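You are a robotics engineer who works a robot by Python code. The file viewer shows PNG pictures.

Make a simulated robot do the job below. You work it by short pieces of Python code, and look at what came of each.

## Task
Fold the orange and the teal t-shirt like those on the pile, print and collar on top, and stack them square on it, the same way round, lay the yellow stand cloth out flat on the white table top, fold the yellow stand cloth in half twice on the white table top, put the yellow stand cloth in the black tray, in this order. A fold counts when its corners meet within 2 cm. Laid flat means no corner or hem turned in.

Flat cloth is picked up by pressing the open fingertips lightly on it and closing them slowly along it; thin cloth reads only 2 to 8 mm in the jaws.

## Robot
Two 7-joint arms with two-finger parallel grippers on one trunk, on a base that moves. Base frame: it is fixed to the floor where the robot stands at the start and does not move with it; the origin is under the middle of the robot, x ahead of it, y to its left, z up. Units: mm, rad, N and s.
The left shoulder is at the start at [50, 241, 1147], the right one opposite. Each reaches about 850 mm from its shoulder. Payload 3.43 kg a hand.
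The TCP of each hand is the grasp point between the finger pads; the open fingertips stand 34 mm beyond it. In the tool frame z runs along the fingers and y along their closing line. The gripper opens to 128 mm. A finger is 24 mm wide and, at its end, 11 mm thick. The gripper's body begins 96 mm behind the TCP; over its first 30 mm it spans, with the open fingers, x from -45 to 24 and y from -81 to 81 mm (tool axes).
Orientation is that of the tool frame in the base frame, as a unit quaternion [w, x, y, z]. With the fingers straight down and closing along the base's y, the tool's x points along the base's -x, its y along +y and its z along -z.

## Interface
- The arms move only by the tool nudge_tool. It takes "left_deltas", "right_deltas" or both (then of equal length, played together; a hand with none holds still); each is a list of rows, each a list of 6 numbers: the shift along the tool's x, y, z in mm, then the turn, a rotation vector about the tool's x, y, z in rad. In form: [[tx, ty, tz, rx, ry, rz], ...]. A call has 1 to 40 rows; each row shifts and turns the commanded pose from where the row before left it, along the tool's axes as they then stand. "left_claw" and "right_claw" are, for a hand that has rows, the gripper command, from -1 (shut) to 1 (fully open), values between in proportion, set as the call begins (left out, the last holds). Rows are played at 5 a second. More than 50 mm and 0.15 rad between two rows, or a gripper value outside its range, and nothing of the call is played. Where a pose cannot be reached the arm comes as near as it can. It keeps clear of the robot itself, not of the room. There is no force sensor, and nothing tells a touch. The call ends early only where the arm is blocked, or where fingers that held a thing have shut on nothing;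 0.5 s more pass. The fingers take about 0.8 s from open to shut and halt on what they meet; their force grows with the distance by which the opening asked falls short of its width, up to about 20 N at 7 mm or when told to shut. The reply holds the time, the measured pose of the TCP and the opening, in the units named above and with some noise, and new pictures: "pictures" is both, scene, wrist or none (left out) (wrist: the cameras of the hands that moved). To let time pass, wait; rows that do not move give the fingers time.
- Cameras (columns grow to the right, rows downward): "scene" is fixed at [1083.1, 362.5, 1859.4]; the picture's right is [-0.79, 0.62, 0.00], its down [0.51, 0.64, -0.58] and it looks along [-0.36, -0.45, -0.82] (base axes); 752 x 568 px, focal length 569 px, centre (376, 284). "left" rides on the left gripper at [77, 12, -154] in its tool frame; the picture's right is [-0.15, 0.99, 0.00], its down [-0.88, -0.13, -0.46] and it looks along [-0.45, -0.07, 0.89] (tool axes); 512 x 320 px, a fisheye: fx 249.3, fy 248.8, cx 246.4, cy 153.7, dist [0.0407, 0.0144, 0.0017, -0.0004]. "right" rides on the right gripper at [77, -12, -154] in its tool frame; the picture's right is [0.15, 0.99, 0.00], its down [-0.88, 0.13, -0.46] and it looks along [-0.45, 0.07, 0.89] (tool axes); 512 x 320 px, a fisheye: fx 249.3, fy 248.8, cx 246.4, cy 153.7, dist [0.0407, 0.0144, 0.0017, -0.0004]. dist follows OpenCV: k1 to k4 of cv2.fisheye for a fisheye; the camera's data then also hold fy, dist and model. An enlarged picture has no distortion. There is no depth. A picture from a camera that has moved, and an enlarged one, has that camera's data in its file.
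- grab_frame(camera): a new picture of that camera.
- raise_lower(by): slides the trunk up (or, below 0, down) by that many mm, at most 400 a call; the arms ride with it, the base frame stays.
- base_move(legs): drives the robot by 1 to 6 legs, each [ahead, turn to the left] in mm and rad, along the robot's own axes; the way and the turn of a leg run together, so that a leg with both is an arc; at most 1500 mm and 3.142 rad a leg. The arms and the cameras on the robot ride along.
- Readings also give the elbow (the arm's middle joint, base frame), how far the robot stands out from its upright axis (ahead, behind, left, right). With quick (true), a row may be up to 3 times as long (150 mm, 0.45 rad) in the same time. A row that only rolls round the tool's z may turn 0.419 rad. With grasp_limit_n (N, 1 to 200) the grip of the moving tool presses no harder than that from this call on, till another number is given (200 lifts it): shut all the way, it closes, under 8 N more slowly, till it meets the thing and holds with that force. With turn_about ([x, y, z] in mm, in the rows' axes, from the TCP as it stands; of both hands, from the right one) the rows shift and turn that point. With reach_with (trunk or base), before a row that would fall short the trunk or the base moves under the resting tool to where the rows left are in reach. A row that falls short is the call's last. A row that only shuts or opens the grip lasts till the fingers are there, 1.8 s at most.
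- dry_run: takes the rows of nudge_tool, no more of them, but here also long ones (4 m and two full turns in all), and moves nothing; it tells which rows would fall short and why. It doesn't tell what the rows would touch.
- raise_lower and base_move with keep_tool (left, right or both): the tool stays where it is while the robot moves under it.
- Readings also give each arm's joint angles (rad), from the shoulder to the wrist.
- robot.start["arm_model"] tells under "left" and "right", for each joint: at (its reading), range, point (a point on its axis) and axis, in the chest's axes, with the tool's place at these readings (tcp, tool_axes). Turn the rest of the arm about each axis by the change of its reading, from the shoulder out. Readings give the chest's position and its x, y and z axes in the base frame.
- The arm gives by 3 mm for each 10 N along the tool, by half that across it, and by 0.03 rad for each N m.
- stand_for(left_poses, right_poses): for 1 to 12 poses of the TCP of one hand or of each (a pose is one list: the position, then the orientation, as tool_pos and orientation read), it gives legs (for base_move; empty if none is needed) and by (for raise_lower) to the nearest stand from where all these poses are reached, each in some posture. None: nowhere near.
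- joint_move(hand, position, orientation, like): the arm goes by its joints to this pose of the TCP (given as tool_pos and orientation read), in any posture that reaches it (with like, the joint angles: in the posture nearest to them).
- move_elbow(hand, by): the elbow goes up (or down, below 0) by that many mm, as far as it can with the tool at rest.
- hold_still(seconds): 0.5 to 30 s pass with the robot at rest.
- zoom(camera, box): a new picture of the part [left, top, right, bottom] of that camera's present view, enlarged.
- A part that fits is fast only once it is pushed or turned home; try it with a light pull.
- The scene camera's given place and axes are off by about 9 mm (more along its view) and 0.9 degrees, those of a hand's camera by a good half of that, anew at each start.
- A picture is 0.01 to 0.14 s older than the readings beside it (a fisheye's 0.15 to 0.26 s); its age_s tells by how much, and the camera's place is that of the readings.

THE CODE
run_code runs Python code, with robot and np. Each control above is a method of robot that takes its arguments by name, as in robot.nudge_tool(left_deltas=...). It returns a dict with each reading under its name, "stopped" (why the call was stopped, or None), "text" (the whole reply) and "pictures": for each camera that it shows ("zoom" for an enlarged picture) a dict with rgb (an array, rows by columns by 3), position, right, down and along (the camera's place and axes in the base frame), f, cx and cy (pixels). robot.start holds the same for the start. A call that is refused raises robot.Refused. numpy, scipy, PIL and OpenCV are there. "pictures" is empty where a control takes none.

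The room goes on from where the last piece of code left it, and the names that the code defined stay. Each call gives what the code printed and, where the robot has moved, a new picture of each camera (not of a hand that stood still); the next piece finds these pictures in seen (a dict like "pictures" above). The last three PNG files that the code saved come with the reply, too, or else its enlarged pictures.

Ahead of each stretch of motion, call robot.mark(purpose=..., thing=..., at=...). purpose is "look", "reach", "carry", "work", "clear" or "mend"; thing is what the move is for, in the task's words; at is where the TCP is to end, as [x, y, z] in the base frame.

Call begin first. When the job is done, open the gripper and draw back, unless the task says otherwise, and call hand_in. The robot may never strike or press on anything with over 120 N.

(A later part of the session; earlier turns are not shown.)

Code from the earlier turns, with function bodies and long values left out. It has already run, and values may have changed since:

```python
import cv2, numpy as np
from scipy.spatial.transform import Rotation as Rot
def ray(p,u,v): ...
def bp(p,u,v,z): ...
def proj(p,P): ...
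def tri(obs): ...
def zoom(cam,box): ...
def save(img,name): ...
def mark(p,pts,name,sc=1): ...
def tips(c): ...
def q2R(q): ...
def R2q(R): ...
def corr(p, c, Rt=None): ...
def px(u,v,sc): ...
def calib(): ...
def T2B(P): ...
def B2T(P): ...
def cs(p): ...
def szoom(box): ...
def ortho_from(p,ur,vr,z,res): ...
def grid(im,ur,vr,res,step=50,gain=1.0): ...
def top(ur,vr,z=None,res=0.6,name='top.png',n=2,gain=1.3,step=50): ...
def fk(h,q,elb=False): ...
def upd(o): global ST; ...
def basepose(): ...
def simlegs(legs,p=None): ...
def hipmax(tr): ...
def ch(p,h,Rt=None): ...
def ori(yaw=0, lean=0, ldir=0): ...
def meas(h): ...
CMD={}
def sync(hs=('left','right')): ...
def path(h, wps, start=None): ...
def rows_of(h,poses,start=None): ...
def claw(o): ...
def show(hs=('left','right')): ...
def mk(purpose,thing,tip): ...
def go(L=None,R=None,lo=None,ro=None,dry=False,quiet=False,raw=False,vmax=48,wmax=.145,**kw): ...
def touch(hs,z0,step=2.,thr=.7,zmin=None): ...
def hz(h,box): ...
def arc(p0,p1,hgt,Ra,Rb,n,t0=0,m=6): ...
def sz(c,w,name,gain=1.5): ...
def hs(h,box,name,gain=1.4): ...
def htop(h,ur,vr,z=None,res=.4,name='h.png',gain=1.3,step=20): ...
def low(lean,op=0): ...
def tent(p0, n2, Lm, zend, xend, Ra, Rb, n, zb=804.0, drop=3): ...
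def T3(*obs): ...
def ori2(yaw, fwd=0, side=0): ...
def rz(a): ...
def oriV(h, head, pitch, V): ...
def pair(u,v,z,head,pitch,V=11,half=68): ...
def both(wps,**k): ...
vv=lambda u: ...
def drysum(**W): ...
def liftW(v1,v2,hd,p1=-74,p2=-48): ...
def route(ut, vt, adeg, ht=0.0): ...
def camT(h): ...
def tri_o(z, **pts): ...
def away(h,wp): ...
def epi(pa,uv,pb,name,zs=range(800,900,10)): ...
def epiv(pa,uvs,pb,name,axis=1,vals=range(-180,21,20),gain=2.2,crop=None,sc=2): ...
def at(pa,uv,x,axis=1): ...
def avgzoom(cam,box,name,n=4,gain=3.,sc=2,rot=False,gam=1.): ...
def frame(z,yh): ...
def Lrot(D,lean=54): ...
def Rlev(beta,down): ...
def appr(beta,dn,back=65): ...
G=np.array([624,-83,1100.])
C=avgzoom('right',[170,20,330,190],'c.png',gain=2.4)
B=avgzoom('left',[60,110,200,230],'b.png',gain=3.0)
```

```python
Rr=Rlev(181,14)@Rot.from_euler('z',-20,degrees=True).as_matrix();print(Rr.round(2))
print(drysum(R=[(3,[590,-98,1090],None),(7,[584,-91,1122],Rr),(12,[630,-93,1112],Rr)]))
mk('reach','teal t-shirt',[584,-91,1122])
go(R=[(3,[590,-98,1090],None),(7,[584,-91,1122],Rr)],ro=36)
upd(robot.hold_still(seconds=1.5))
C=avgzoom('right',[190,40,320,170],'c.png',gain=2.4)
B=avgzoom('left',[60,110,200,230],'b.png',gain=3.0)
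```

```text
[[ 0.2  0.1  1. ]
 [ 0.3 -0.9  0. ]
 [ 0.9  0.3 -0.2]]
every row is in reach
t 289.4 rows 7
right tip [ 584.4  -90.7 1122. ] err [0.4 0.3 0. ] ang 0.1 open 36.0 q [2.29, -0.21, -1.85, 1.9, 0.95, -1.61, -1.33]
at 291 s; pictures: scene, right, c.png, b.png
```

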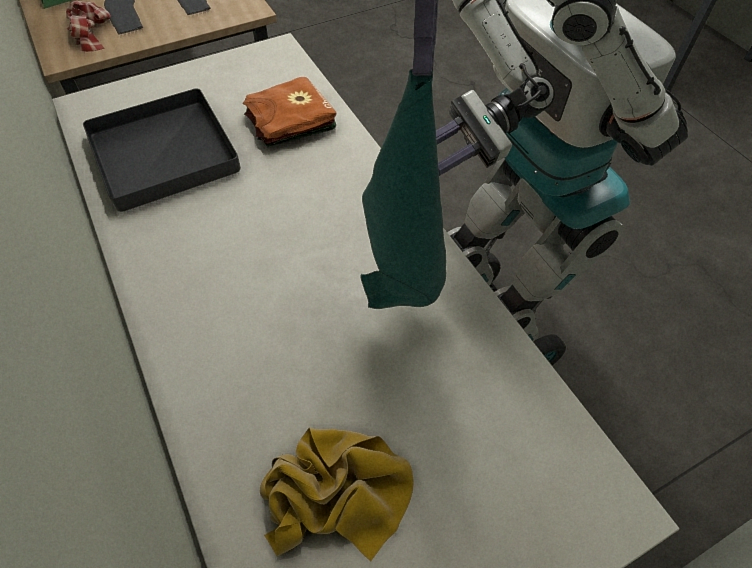

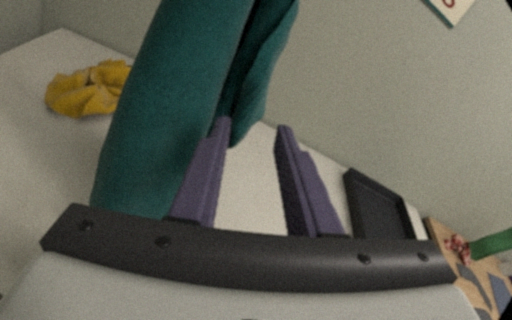

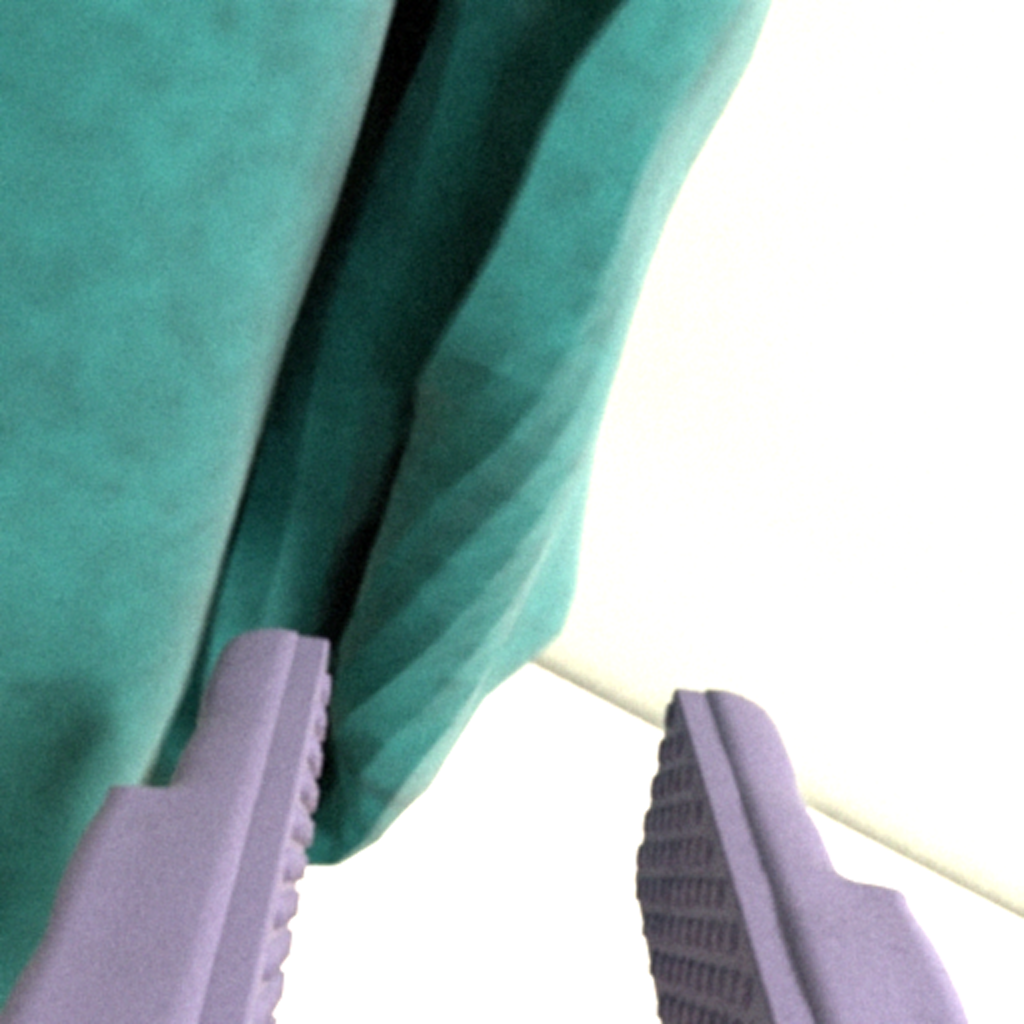

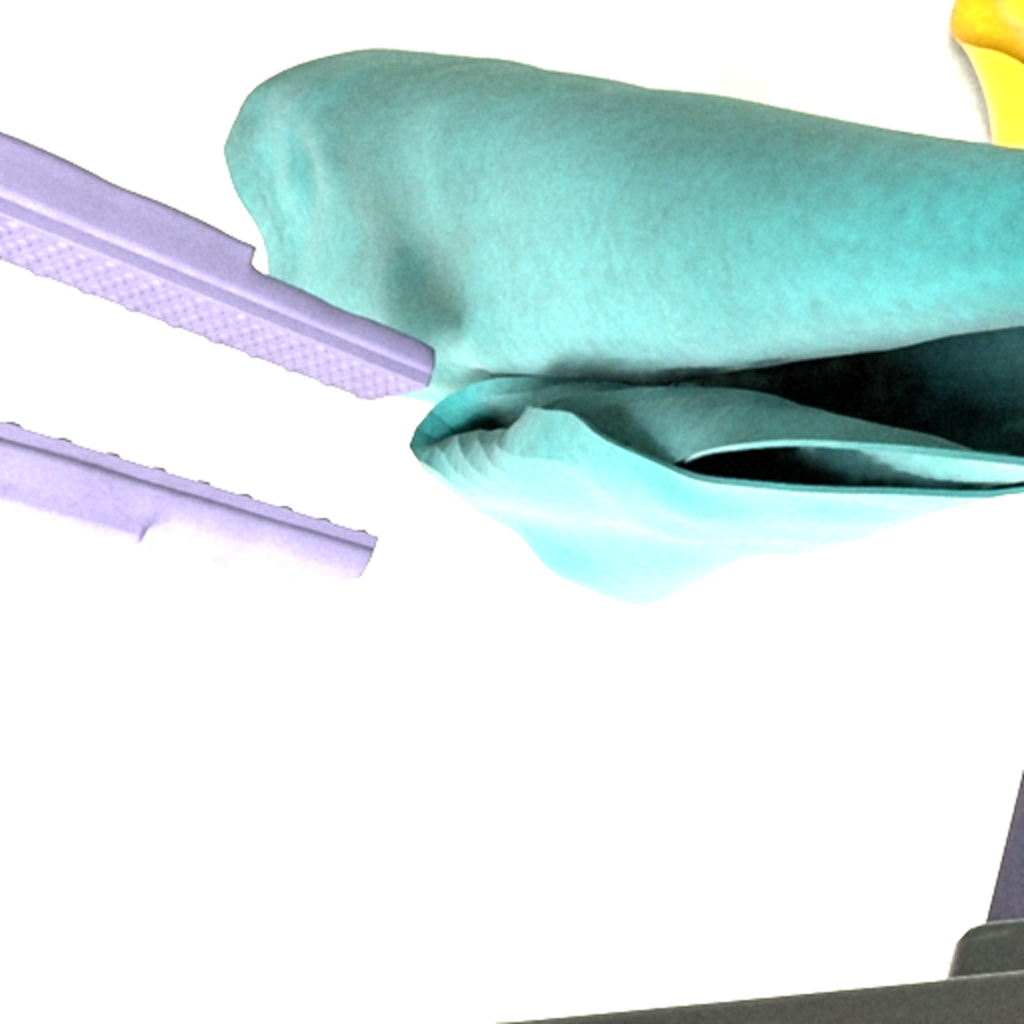

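```python
mk('reach','teal t-shirt',[632,-97,1111])
go(R=[(4,[606,-91.5,1116.5],None),(8,[632,-97,1112],None)])
C=avgzoom('right',[190,40,320,170],'c.png',gain=2.4)
B=avgzoom('left',[60,110,200,230],'b.png',gain=3.0)
```

```text
t 293.3 rows 8
right tip [ 632.7  -96.5 1111.6] err [ 0.7  0.5 -0.4] ang 0.1 open 36.0 q [2.24, -0.17, -1.94, 1.81, 0.87, -1.51, -1.37]
at 295 s; pictures: scene, right, c.png, b.png
```

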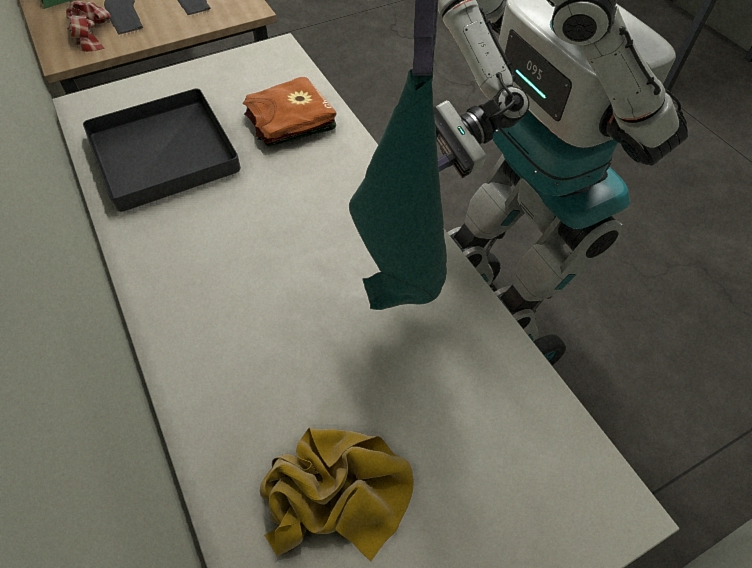

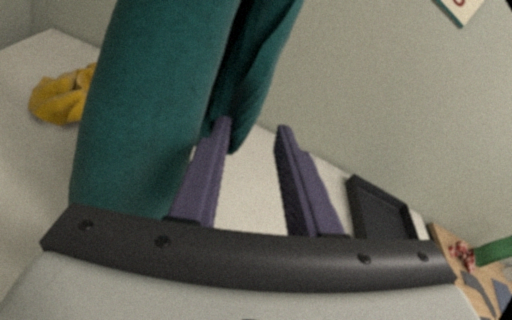

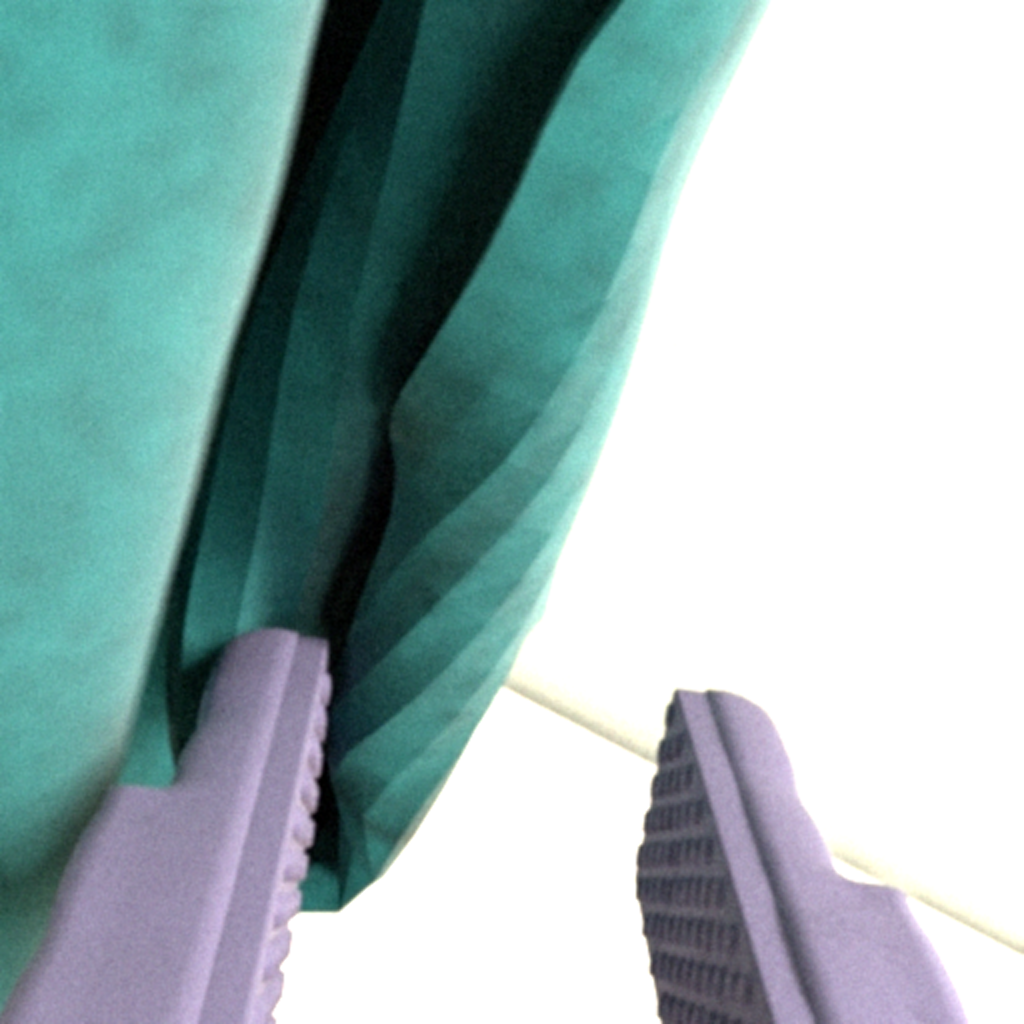

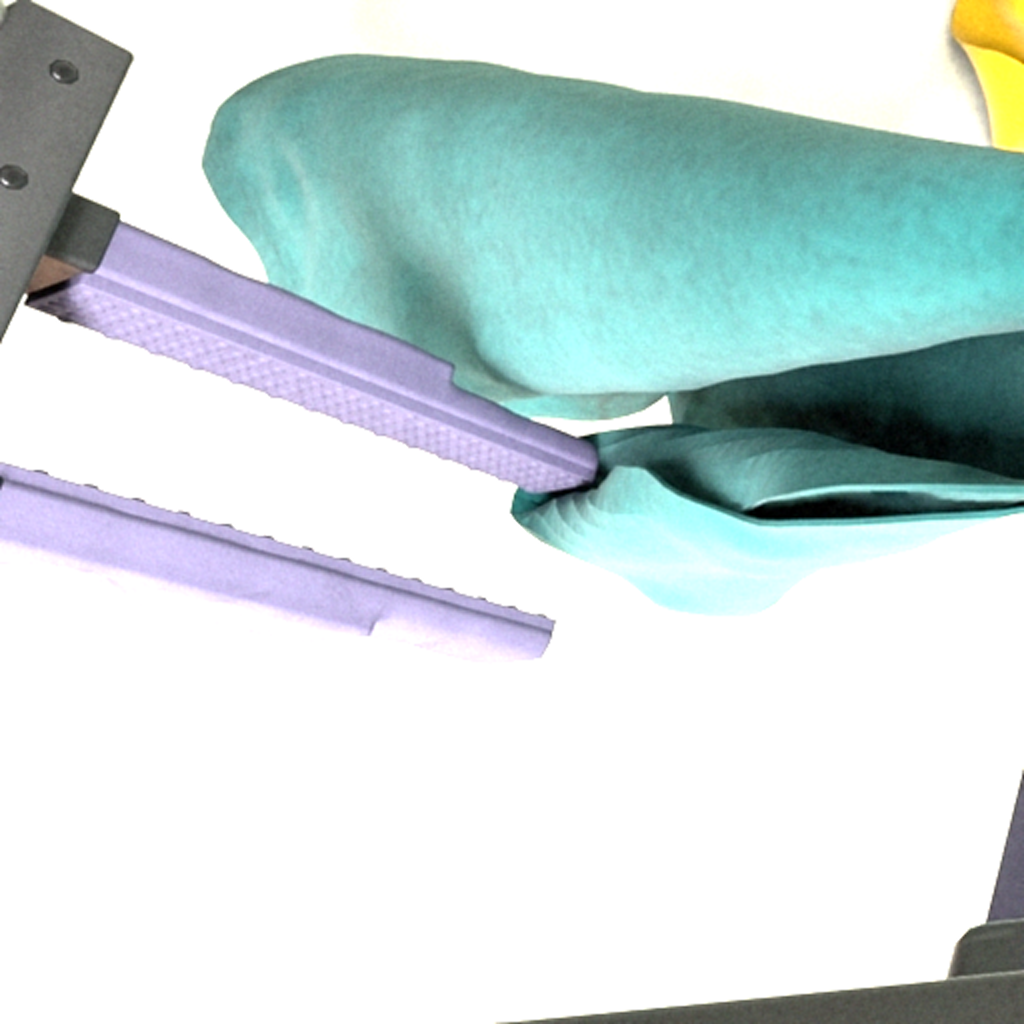

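```python
for a,b in (((342,905),(512,512)),((392,425),(617,467)),((328,640),(595,482)),((678,692),(553,621))):
    X,e=T3((C,a[0]/2,a[1]/2),(B,b[0]/2,b[1]/2));print(a,b,X,np.round(e,1),CMD['right'][1].T@(X-meas('right')[0]))
B=avgzoom('left',[115,150,165,190],'b.png',gain=3.0)
```

```text
(342, 905) (512, 512) [ 628.8  -90.9 1087.6] [0.1 0.1] [-20.9 -13.6   2.1]
(392, 425) (617, 467) [ 629.   -70.  1144.1] [0.4 0.4] [ 37.9 -14.5 -11. ]
(328, 640) (595, 482) [ 635.9  -75.2 1114.7] [0.3 0.3] [ 10.9 -18.7   2.6]
(678, 692) (553, 621) [ 638.1 -111.5 1128.1] [0.3 0.3] [11.  20.1  0.9]
at 295 s; pictures: b.png
```

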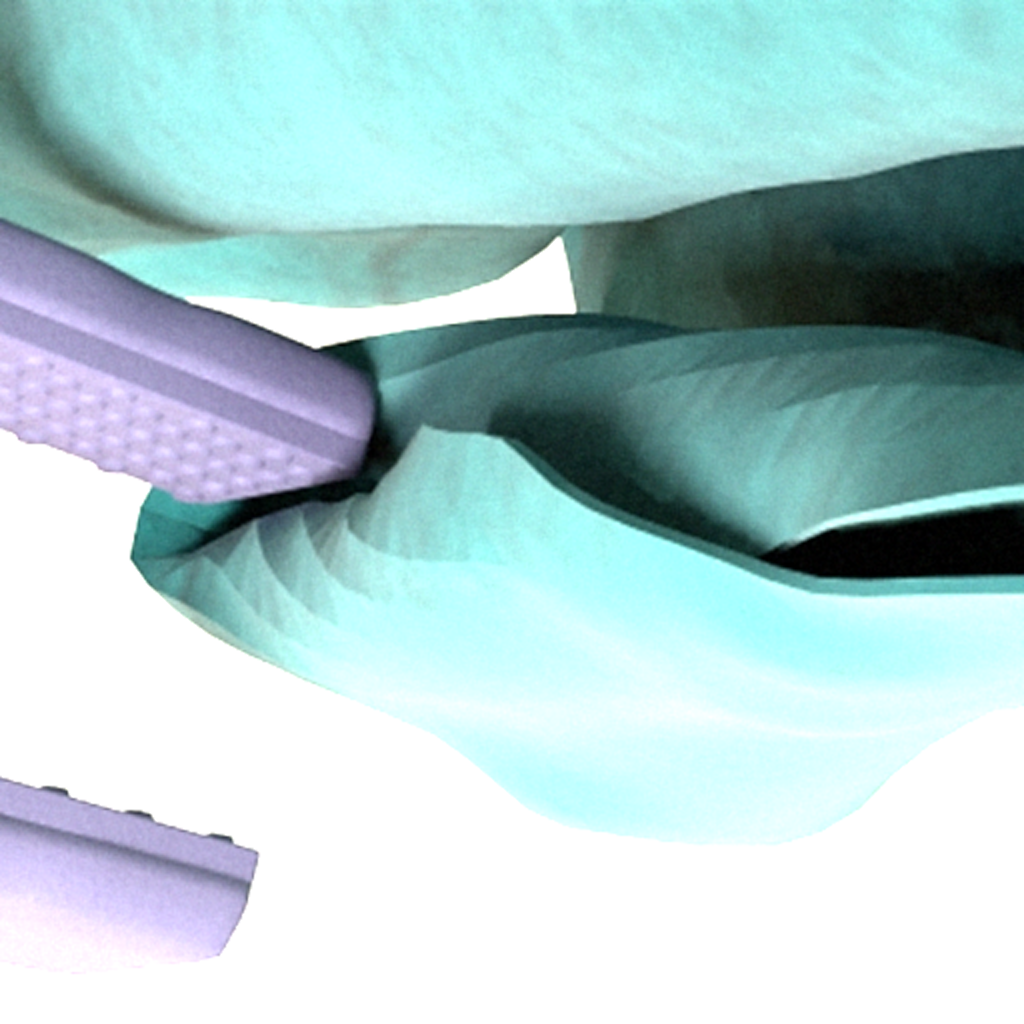

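```python
mk('reach','teal t-shirt',[650,-117,1111])
go(R=[(1,[650,-117,1113],None)])
C=avgzoom('right',[190,40,320,170],'c.png',gain=2.4)
B=avgzoom('left',[105,145,185,215],'b.png',gain=3.0)
```

```text
t 295.2 rows 1
right tip [ 650.3 -117.  1112.4] err [ 0.3  0.  -0.6] ang 0.1 open 36.0 q [2.23, -0.11, -1.98, 1.84, 0.83, -1.46, -1.38]
at 296 s; pictures: scene, right, c.png, b.png
```

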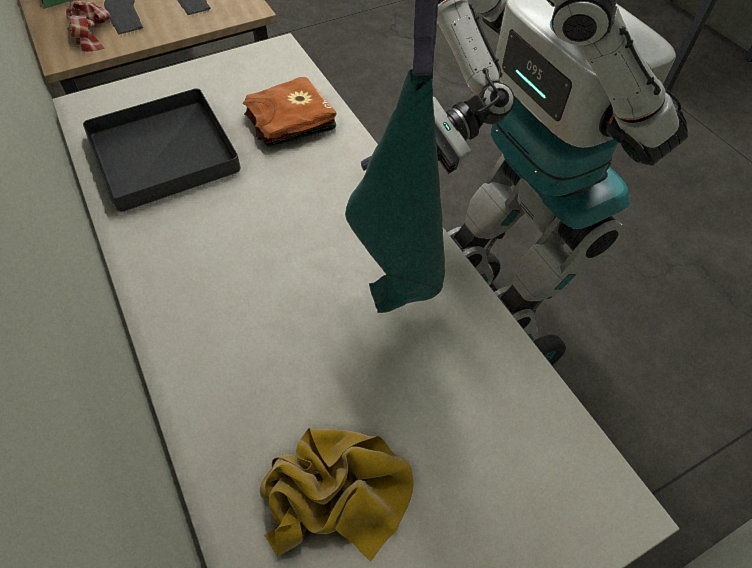

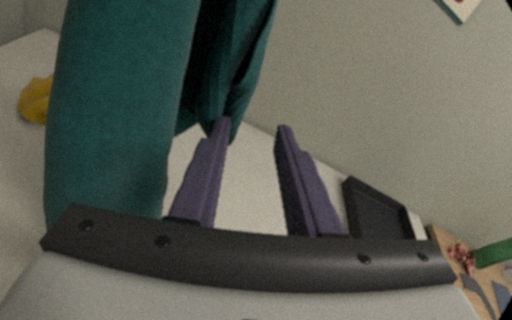

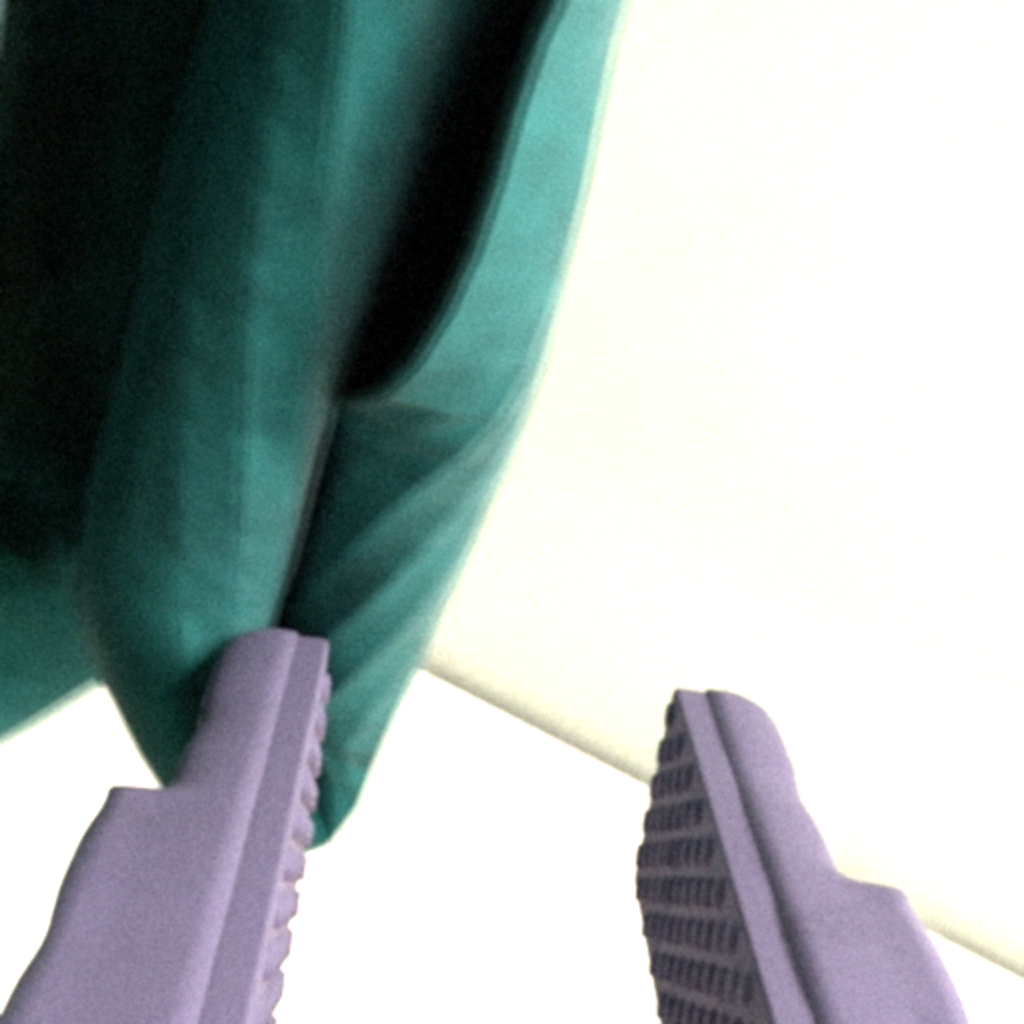

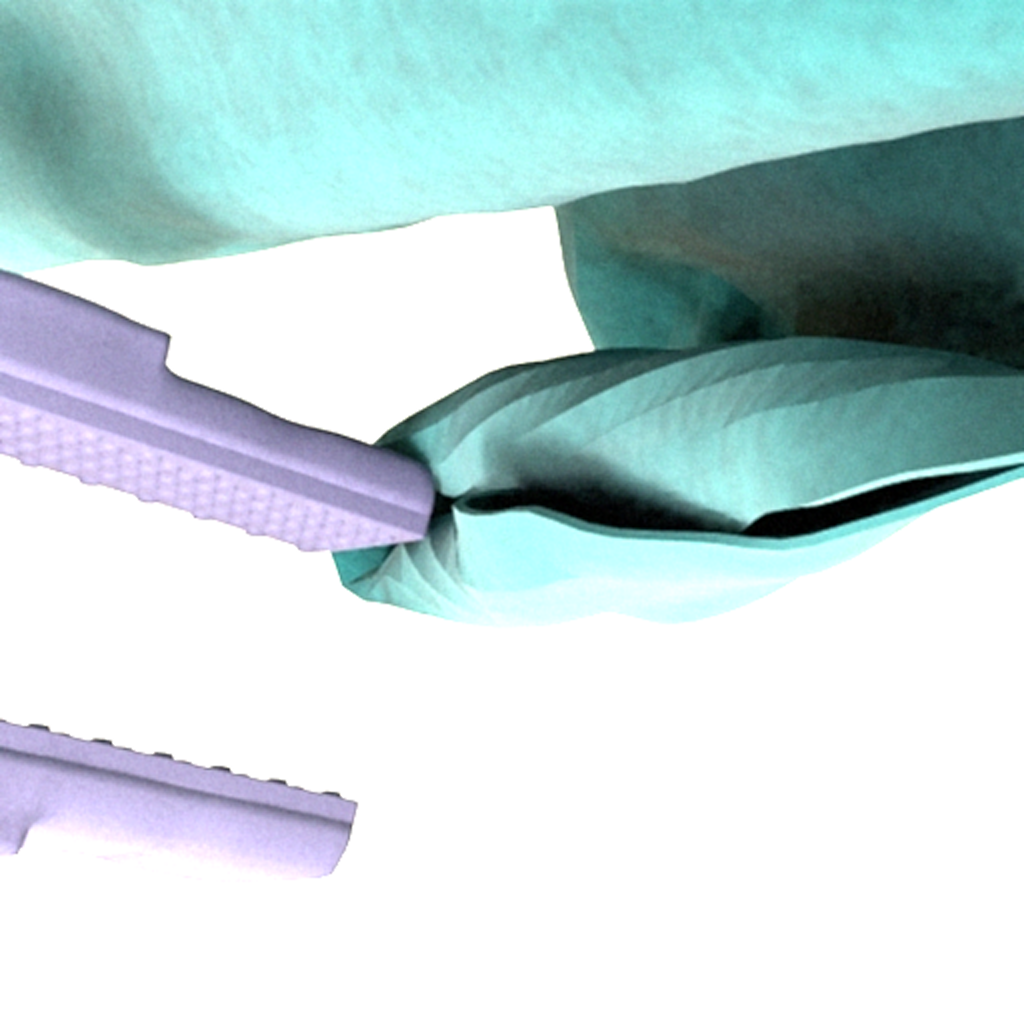

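```python
Rr=Rlev(183,0)@Rot.from_euler('z',-35,degrees=True).as_matrix()
W=[(4,[642,-122,1080],Rlev(182,7)@Rot.from_euler('z',-30,degrees=True).as_matrix()),(8,[630,-102,1078],Rr)]
print(drysum(R=W))
mk('reach','teal t-shirt',[630,-102,1078])
go(R=W,ro=56)
upd(robot.hold_still(seconds=1.0))
C=avgzoom('right',[180,20,330,170],'c.png',gain=2.4)
B=avgzoom('left',[60,110,200,230],'b.png',gain=3.0)
```

```text
every row is in reach
t 298.1 rows 8
right tip [ 630.3 -101.2 1078.2] err [0.3 0.8 0.2] ang 0.2 open 55.8 q [2.08, -0.27, -2.12, 1.87, 0.53, -1.72, -1.43]
at 299 s; pictures: scene, right, c.png, b.png
```

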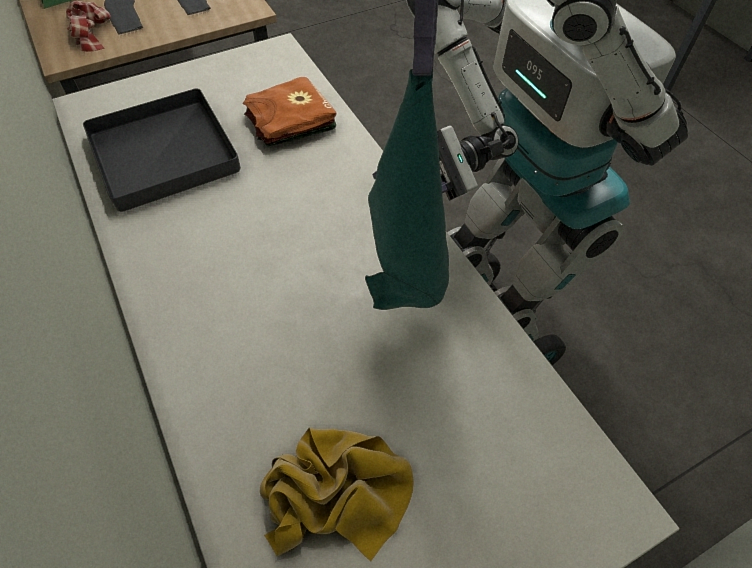

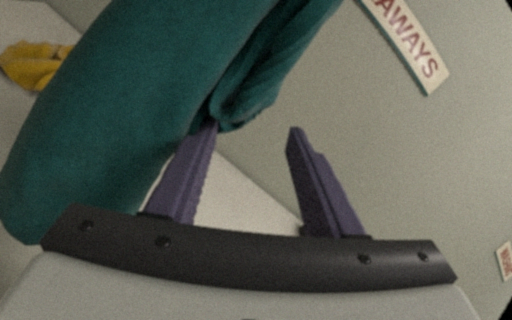

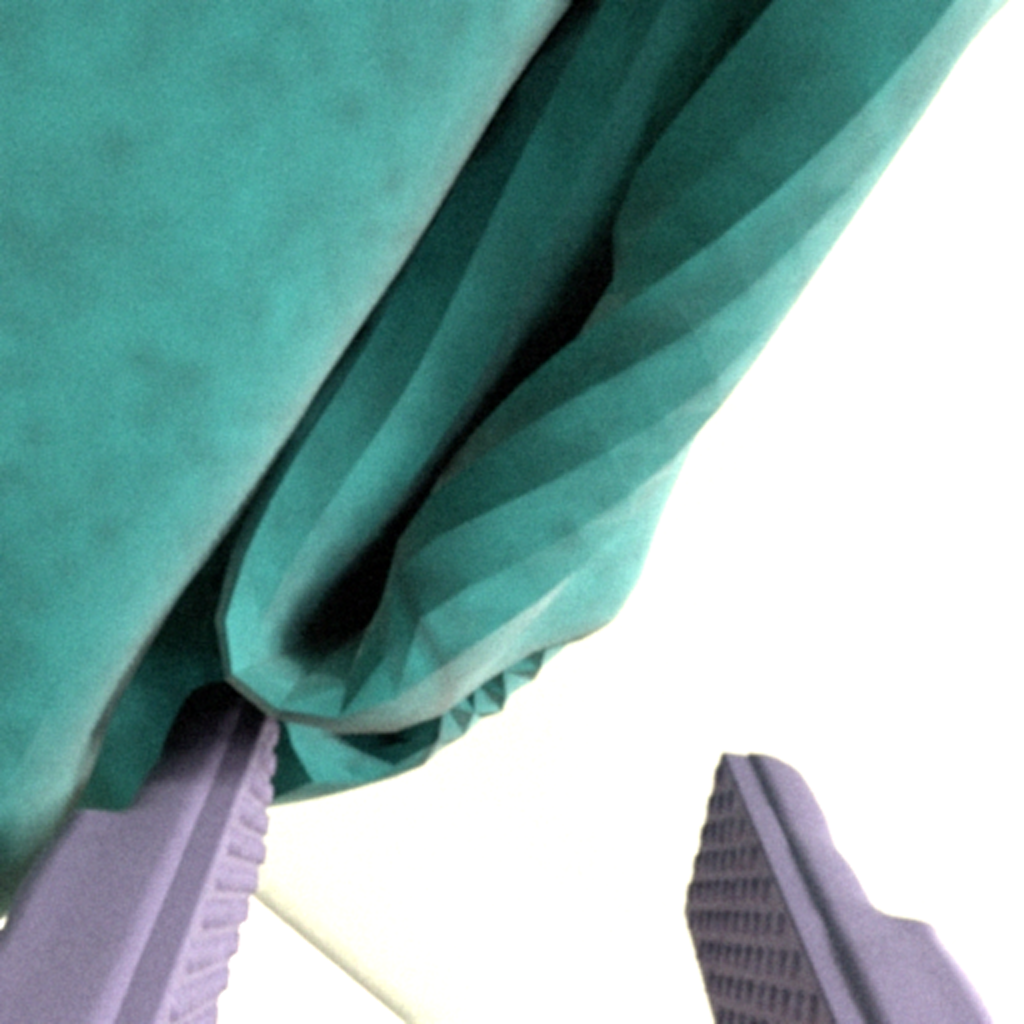

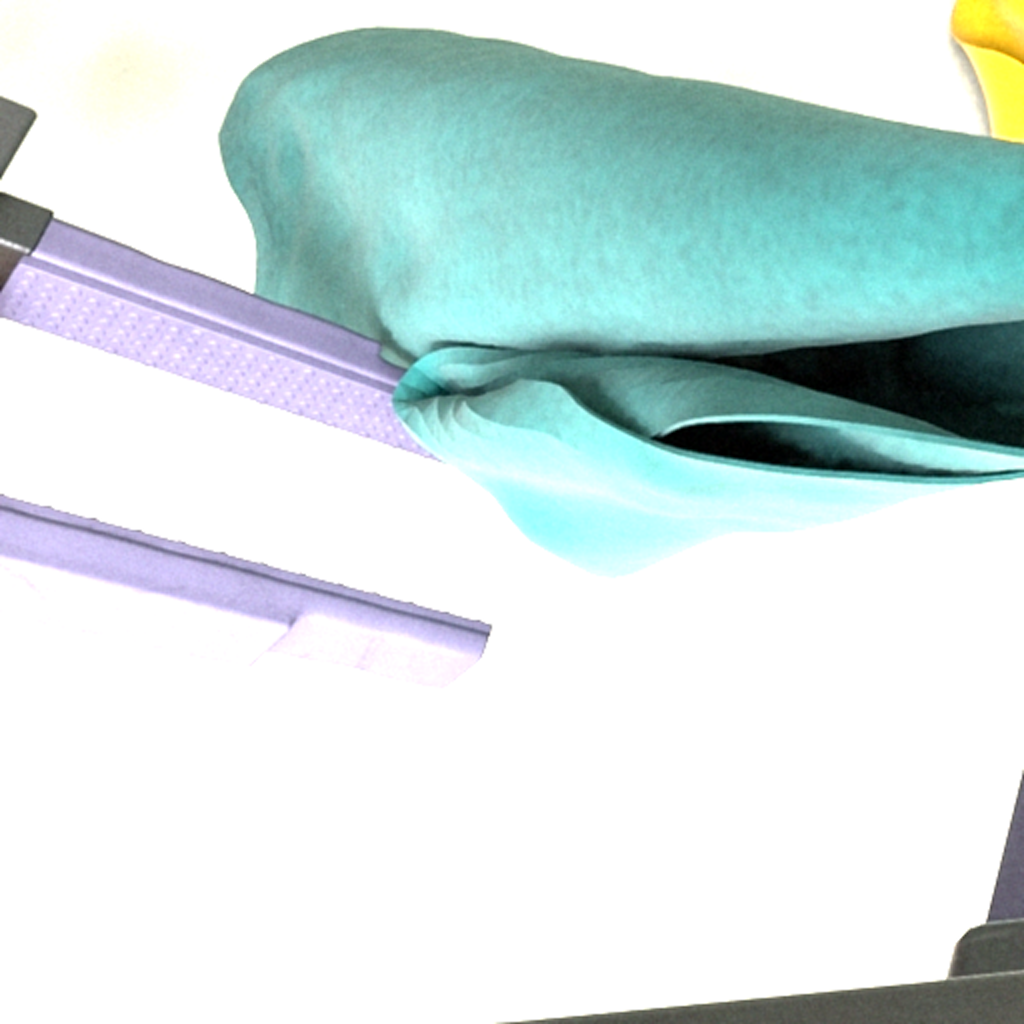

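```python
X,e=T3((C,280/2,712/2),(B,393/2,400/2));print(X,e)
Rr=Rlev(184,-4)@Rot.from_euler('z',-50,degrees=True).as_matrix()
W=[(5,[621,-87,1088],Rr)]
print(drysum(R=W))
go(R=W,ro=60)
upd(robot.hold_still(seconds=.6))
C=avgzoom('right',[170,50,330,190],'c.png',gain=2.4)
B=avgzoom('left',[60,110,200,230],'b.png',gain=3.0)
```

```text
[ 590.6  -72.3 1082.6] [np.float64(2.6), np.float64(2.6)]
every row is in reach
t 302.3 rows 5
right tip [ 621.1  -86.  1088. ] err [0.1 1.  0. ] ang 0.4 open 59.8 q [1.24, -0.07, -1.57, 1.85, -0.4, -1.81, -2.57]
at 303 s; pictures: scene, right, c.png, b.png
```

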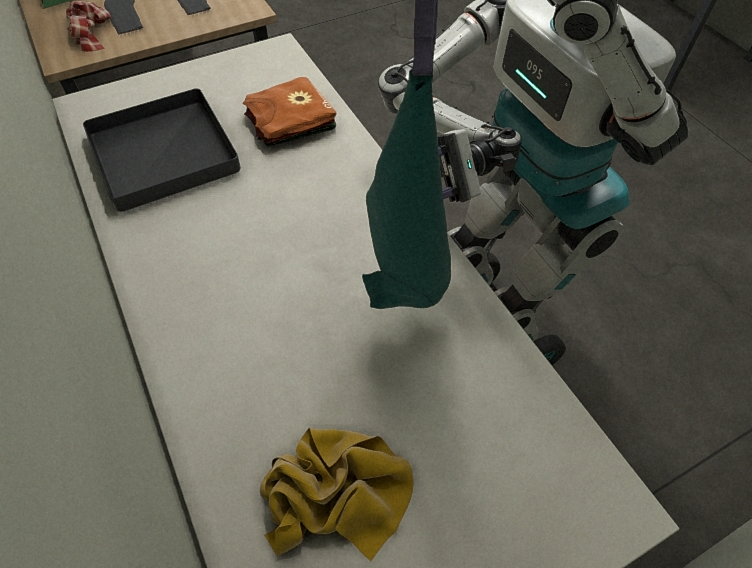

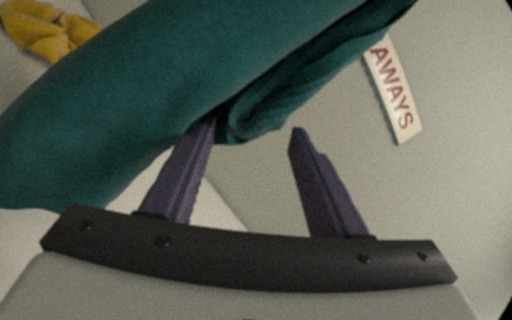

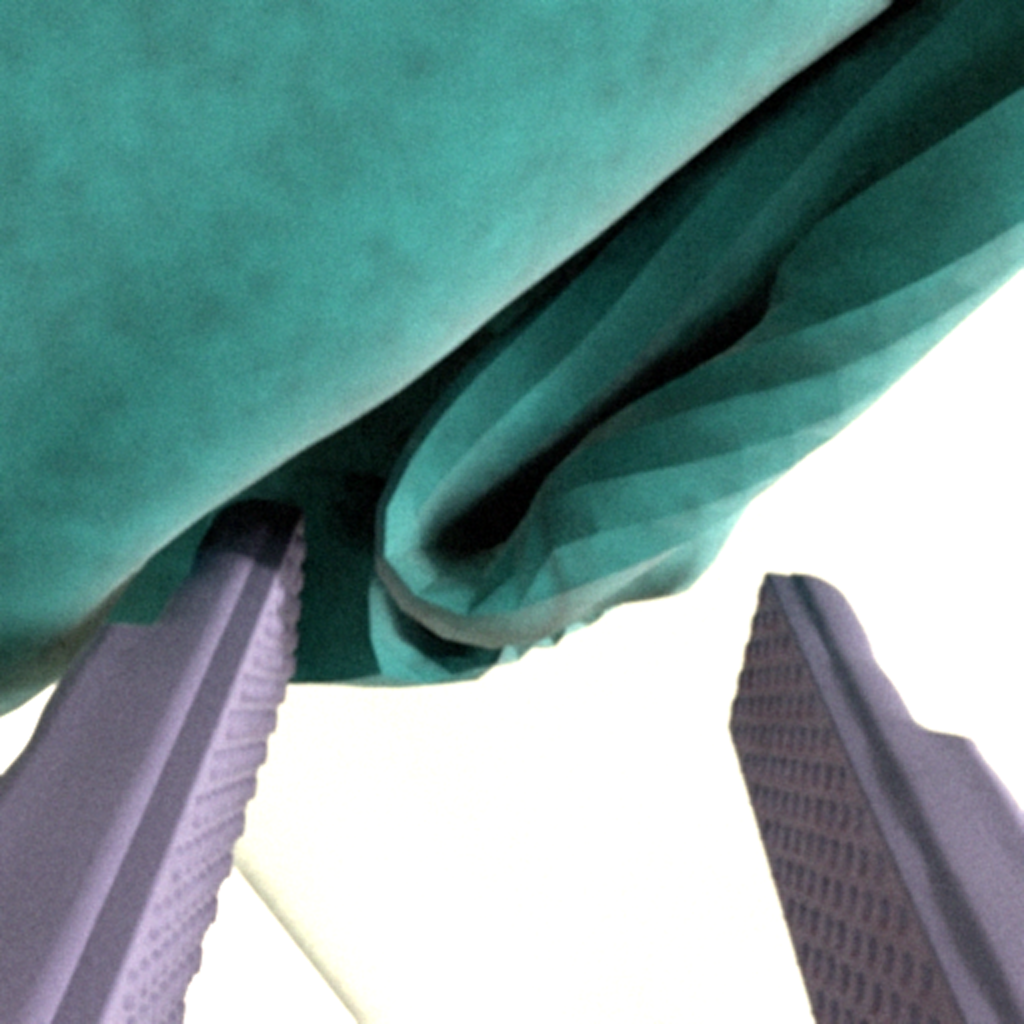

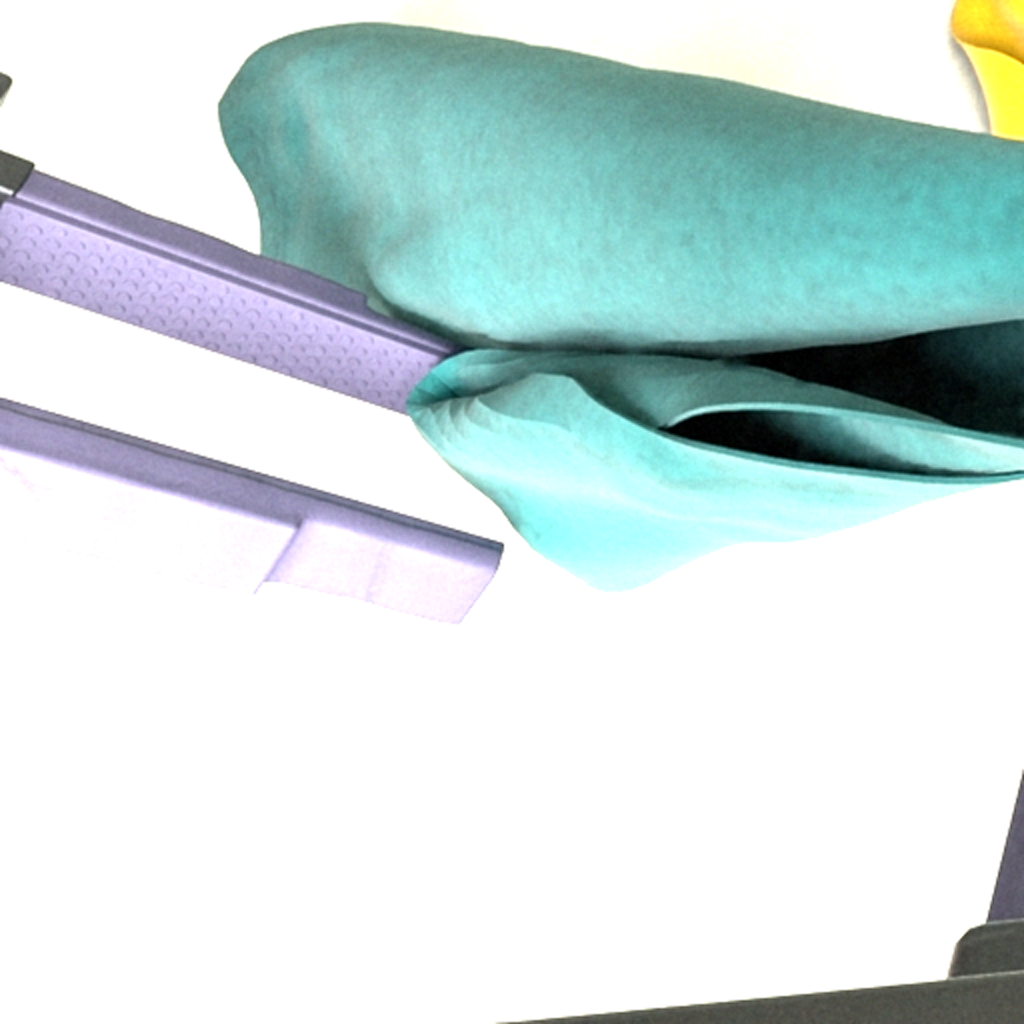

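```python
Rr=Rlev(184,-4)@Rot.from_euler('z',-34,degrees=True).as_matrix()
W=[(6,[621,-88,1109],Rr)]
print(drysum(R=W))
go(R=W)
C=avgzoom('right',[170,50,330,190],'c.png',gain=2.4)
B=avgzoom('left',[60,110,200,230],'b.png',gain=3.0)
```

```text
every row is in reach
t 304.6 rows 6
right tip [ 621.8  -87.5 1108.7] err [ 0.8  0.5 -0.3] ang 0.3 open 59.8 q [1.2, -0.07, -1.48, 1.87, -0.45, -1.78, -2.4]
at 305 s; pictures: scene, right, c.png, b.png
```

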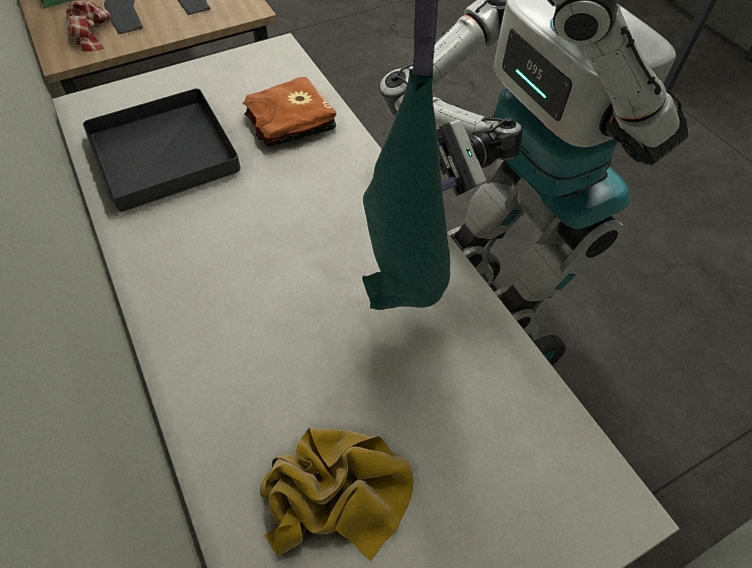

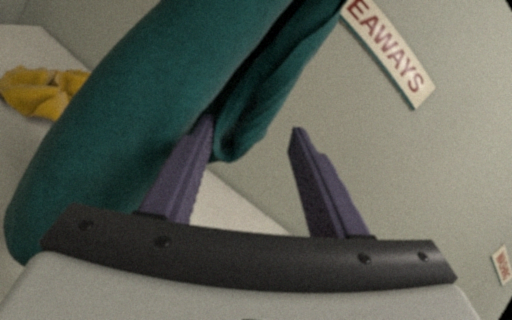

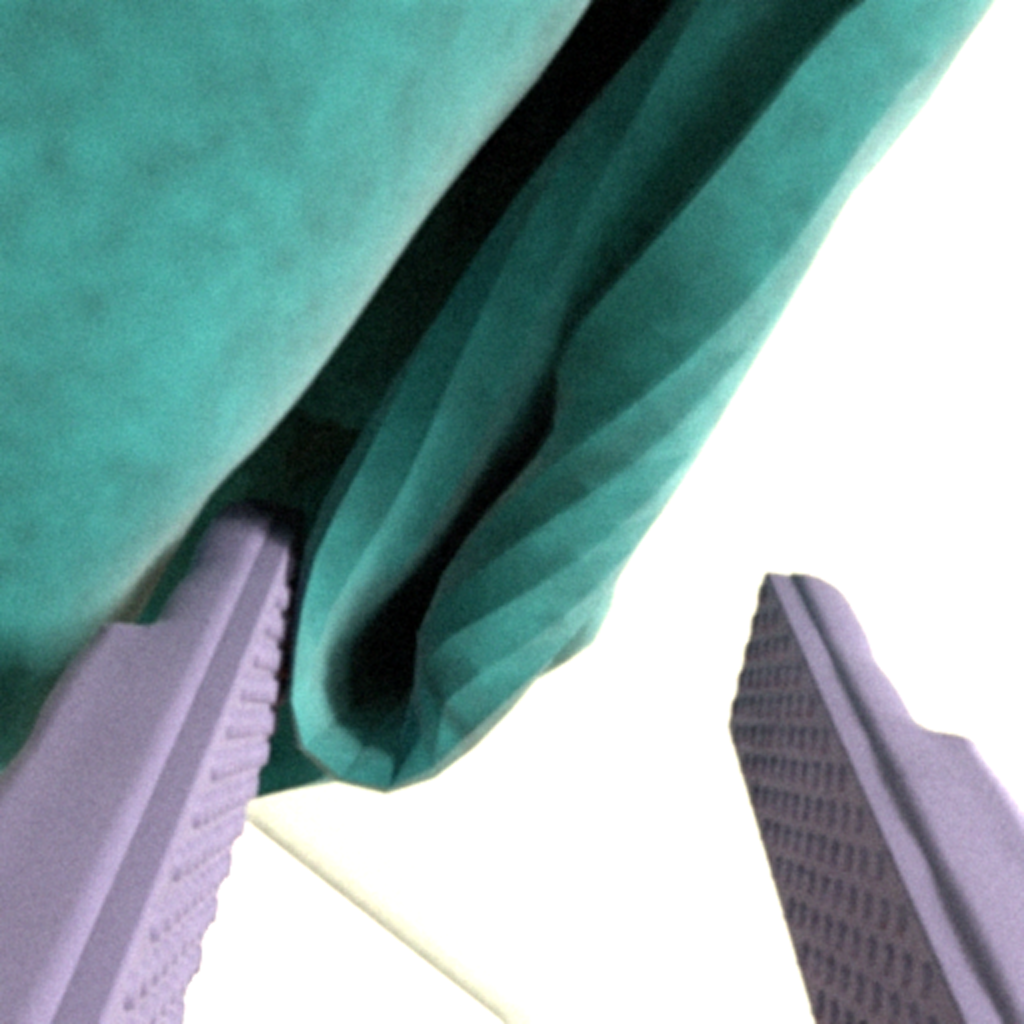

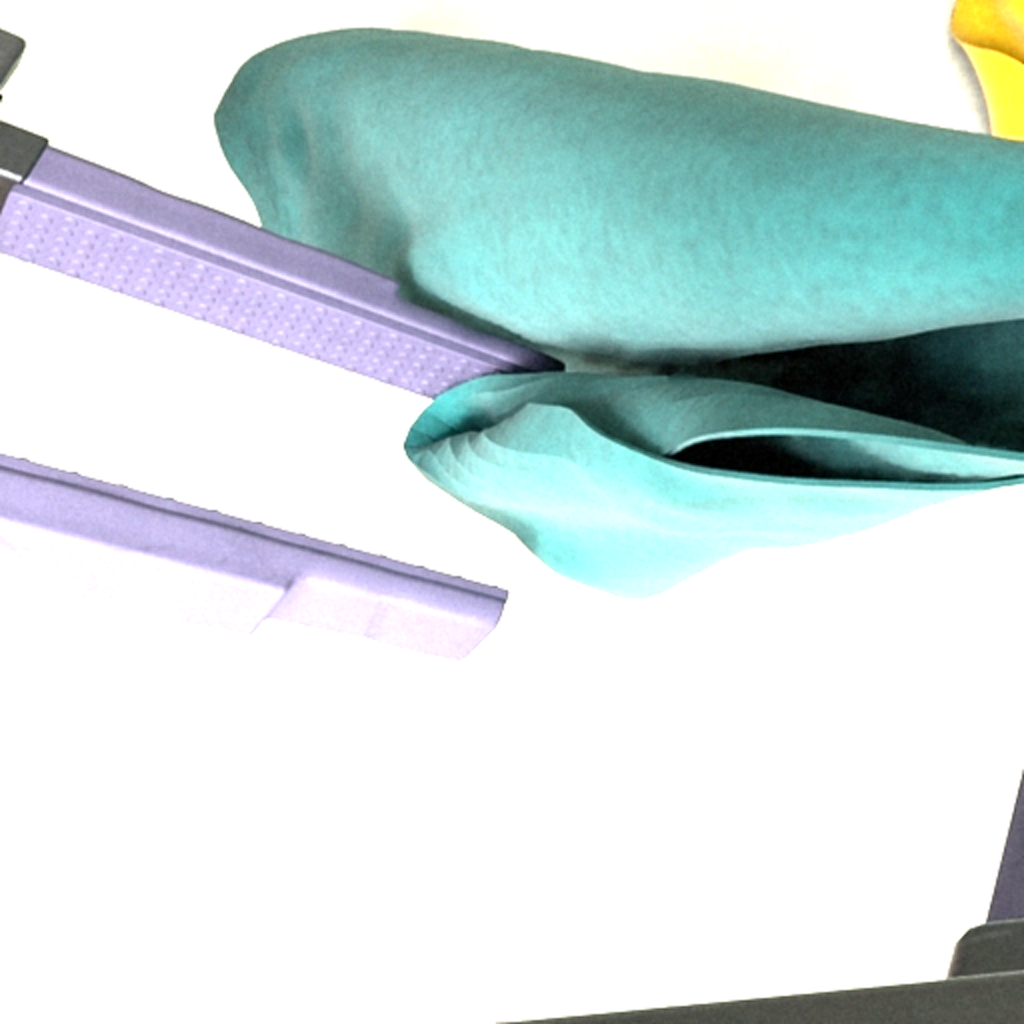

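```python
mk('reach','teal t-shirt',[621,-80,1103])
go(R=[(5,[621,-80,1103],Rlev(184,-4)@Rot.from_euler('z',-28,degrees=True).as_matrix()),(7,None,None)],ro=0,grasp_limit_n=20)
C=avgzoom('right',[170,50,330,190],'c.png',gain=2.4)
B=avgzoom('left',[60,110,200,230],'b.png',gain=3.0)
```

```text
t 306.4 rows 7
right tip [ 621.4  -79.7 1102.4] err [ 0.4  0.3 -0.6] ang 0.1 open 4.1 q [1.16, -0.1, -1.48, 1.83, -0.49, -1.77, -2.31]
at 308 s; pictures: scene, right, c.png, b.png
```

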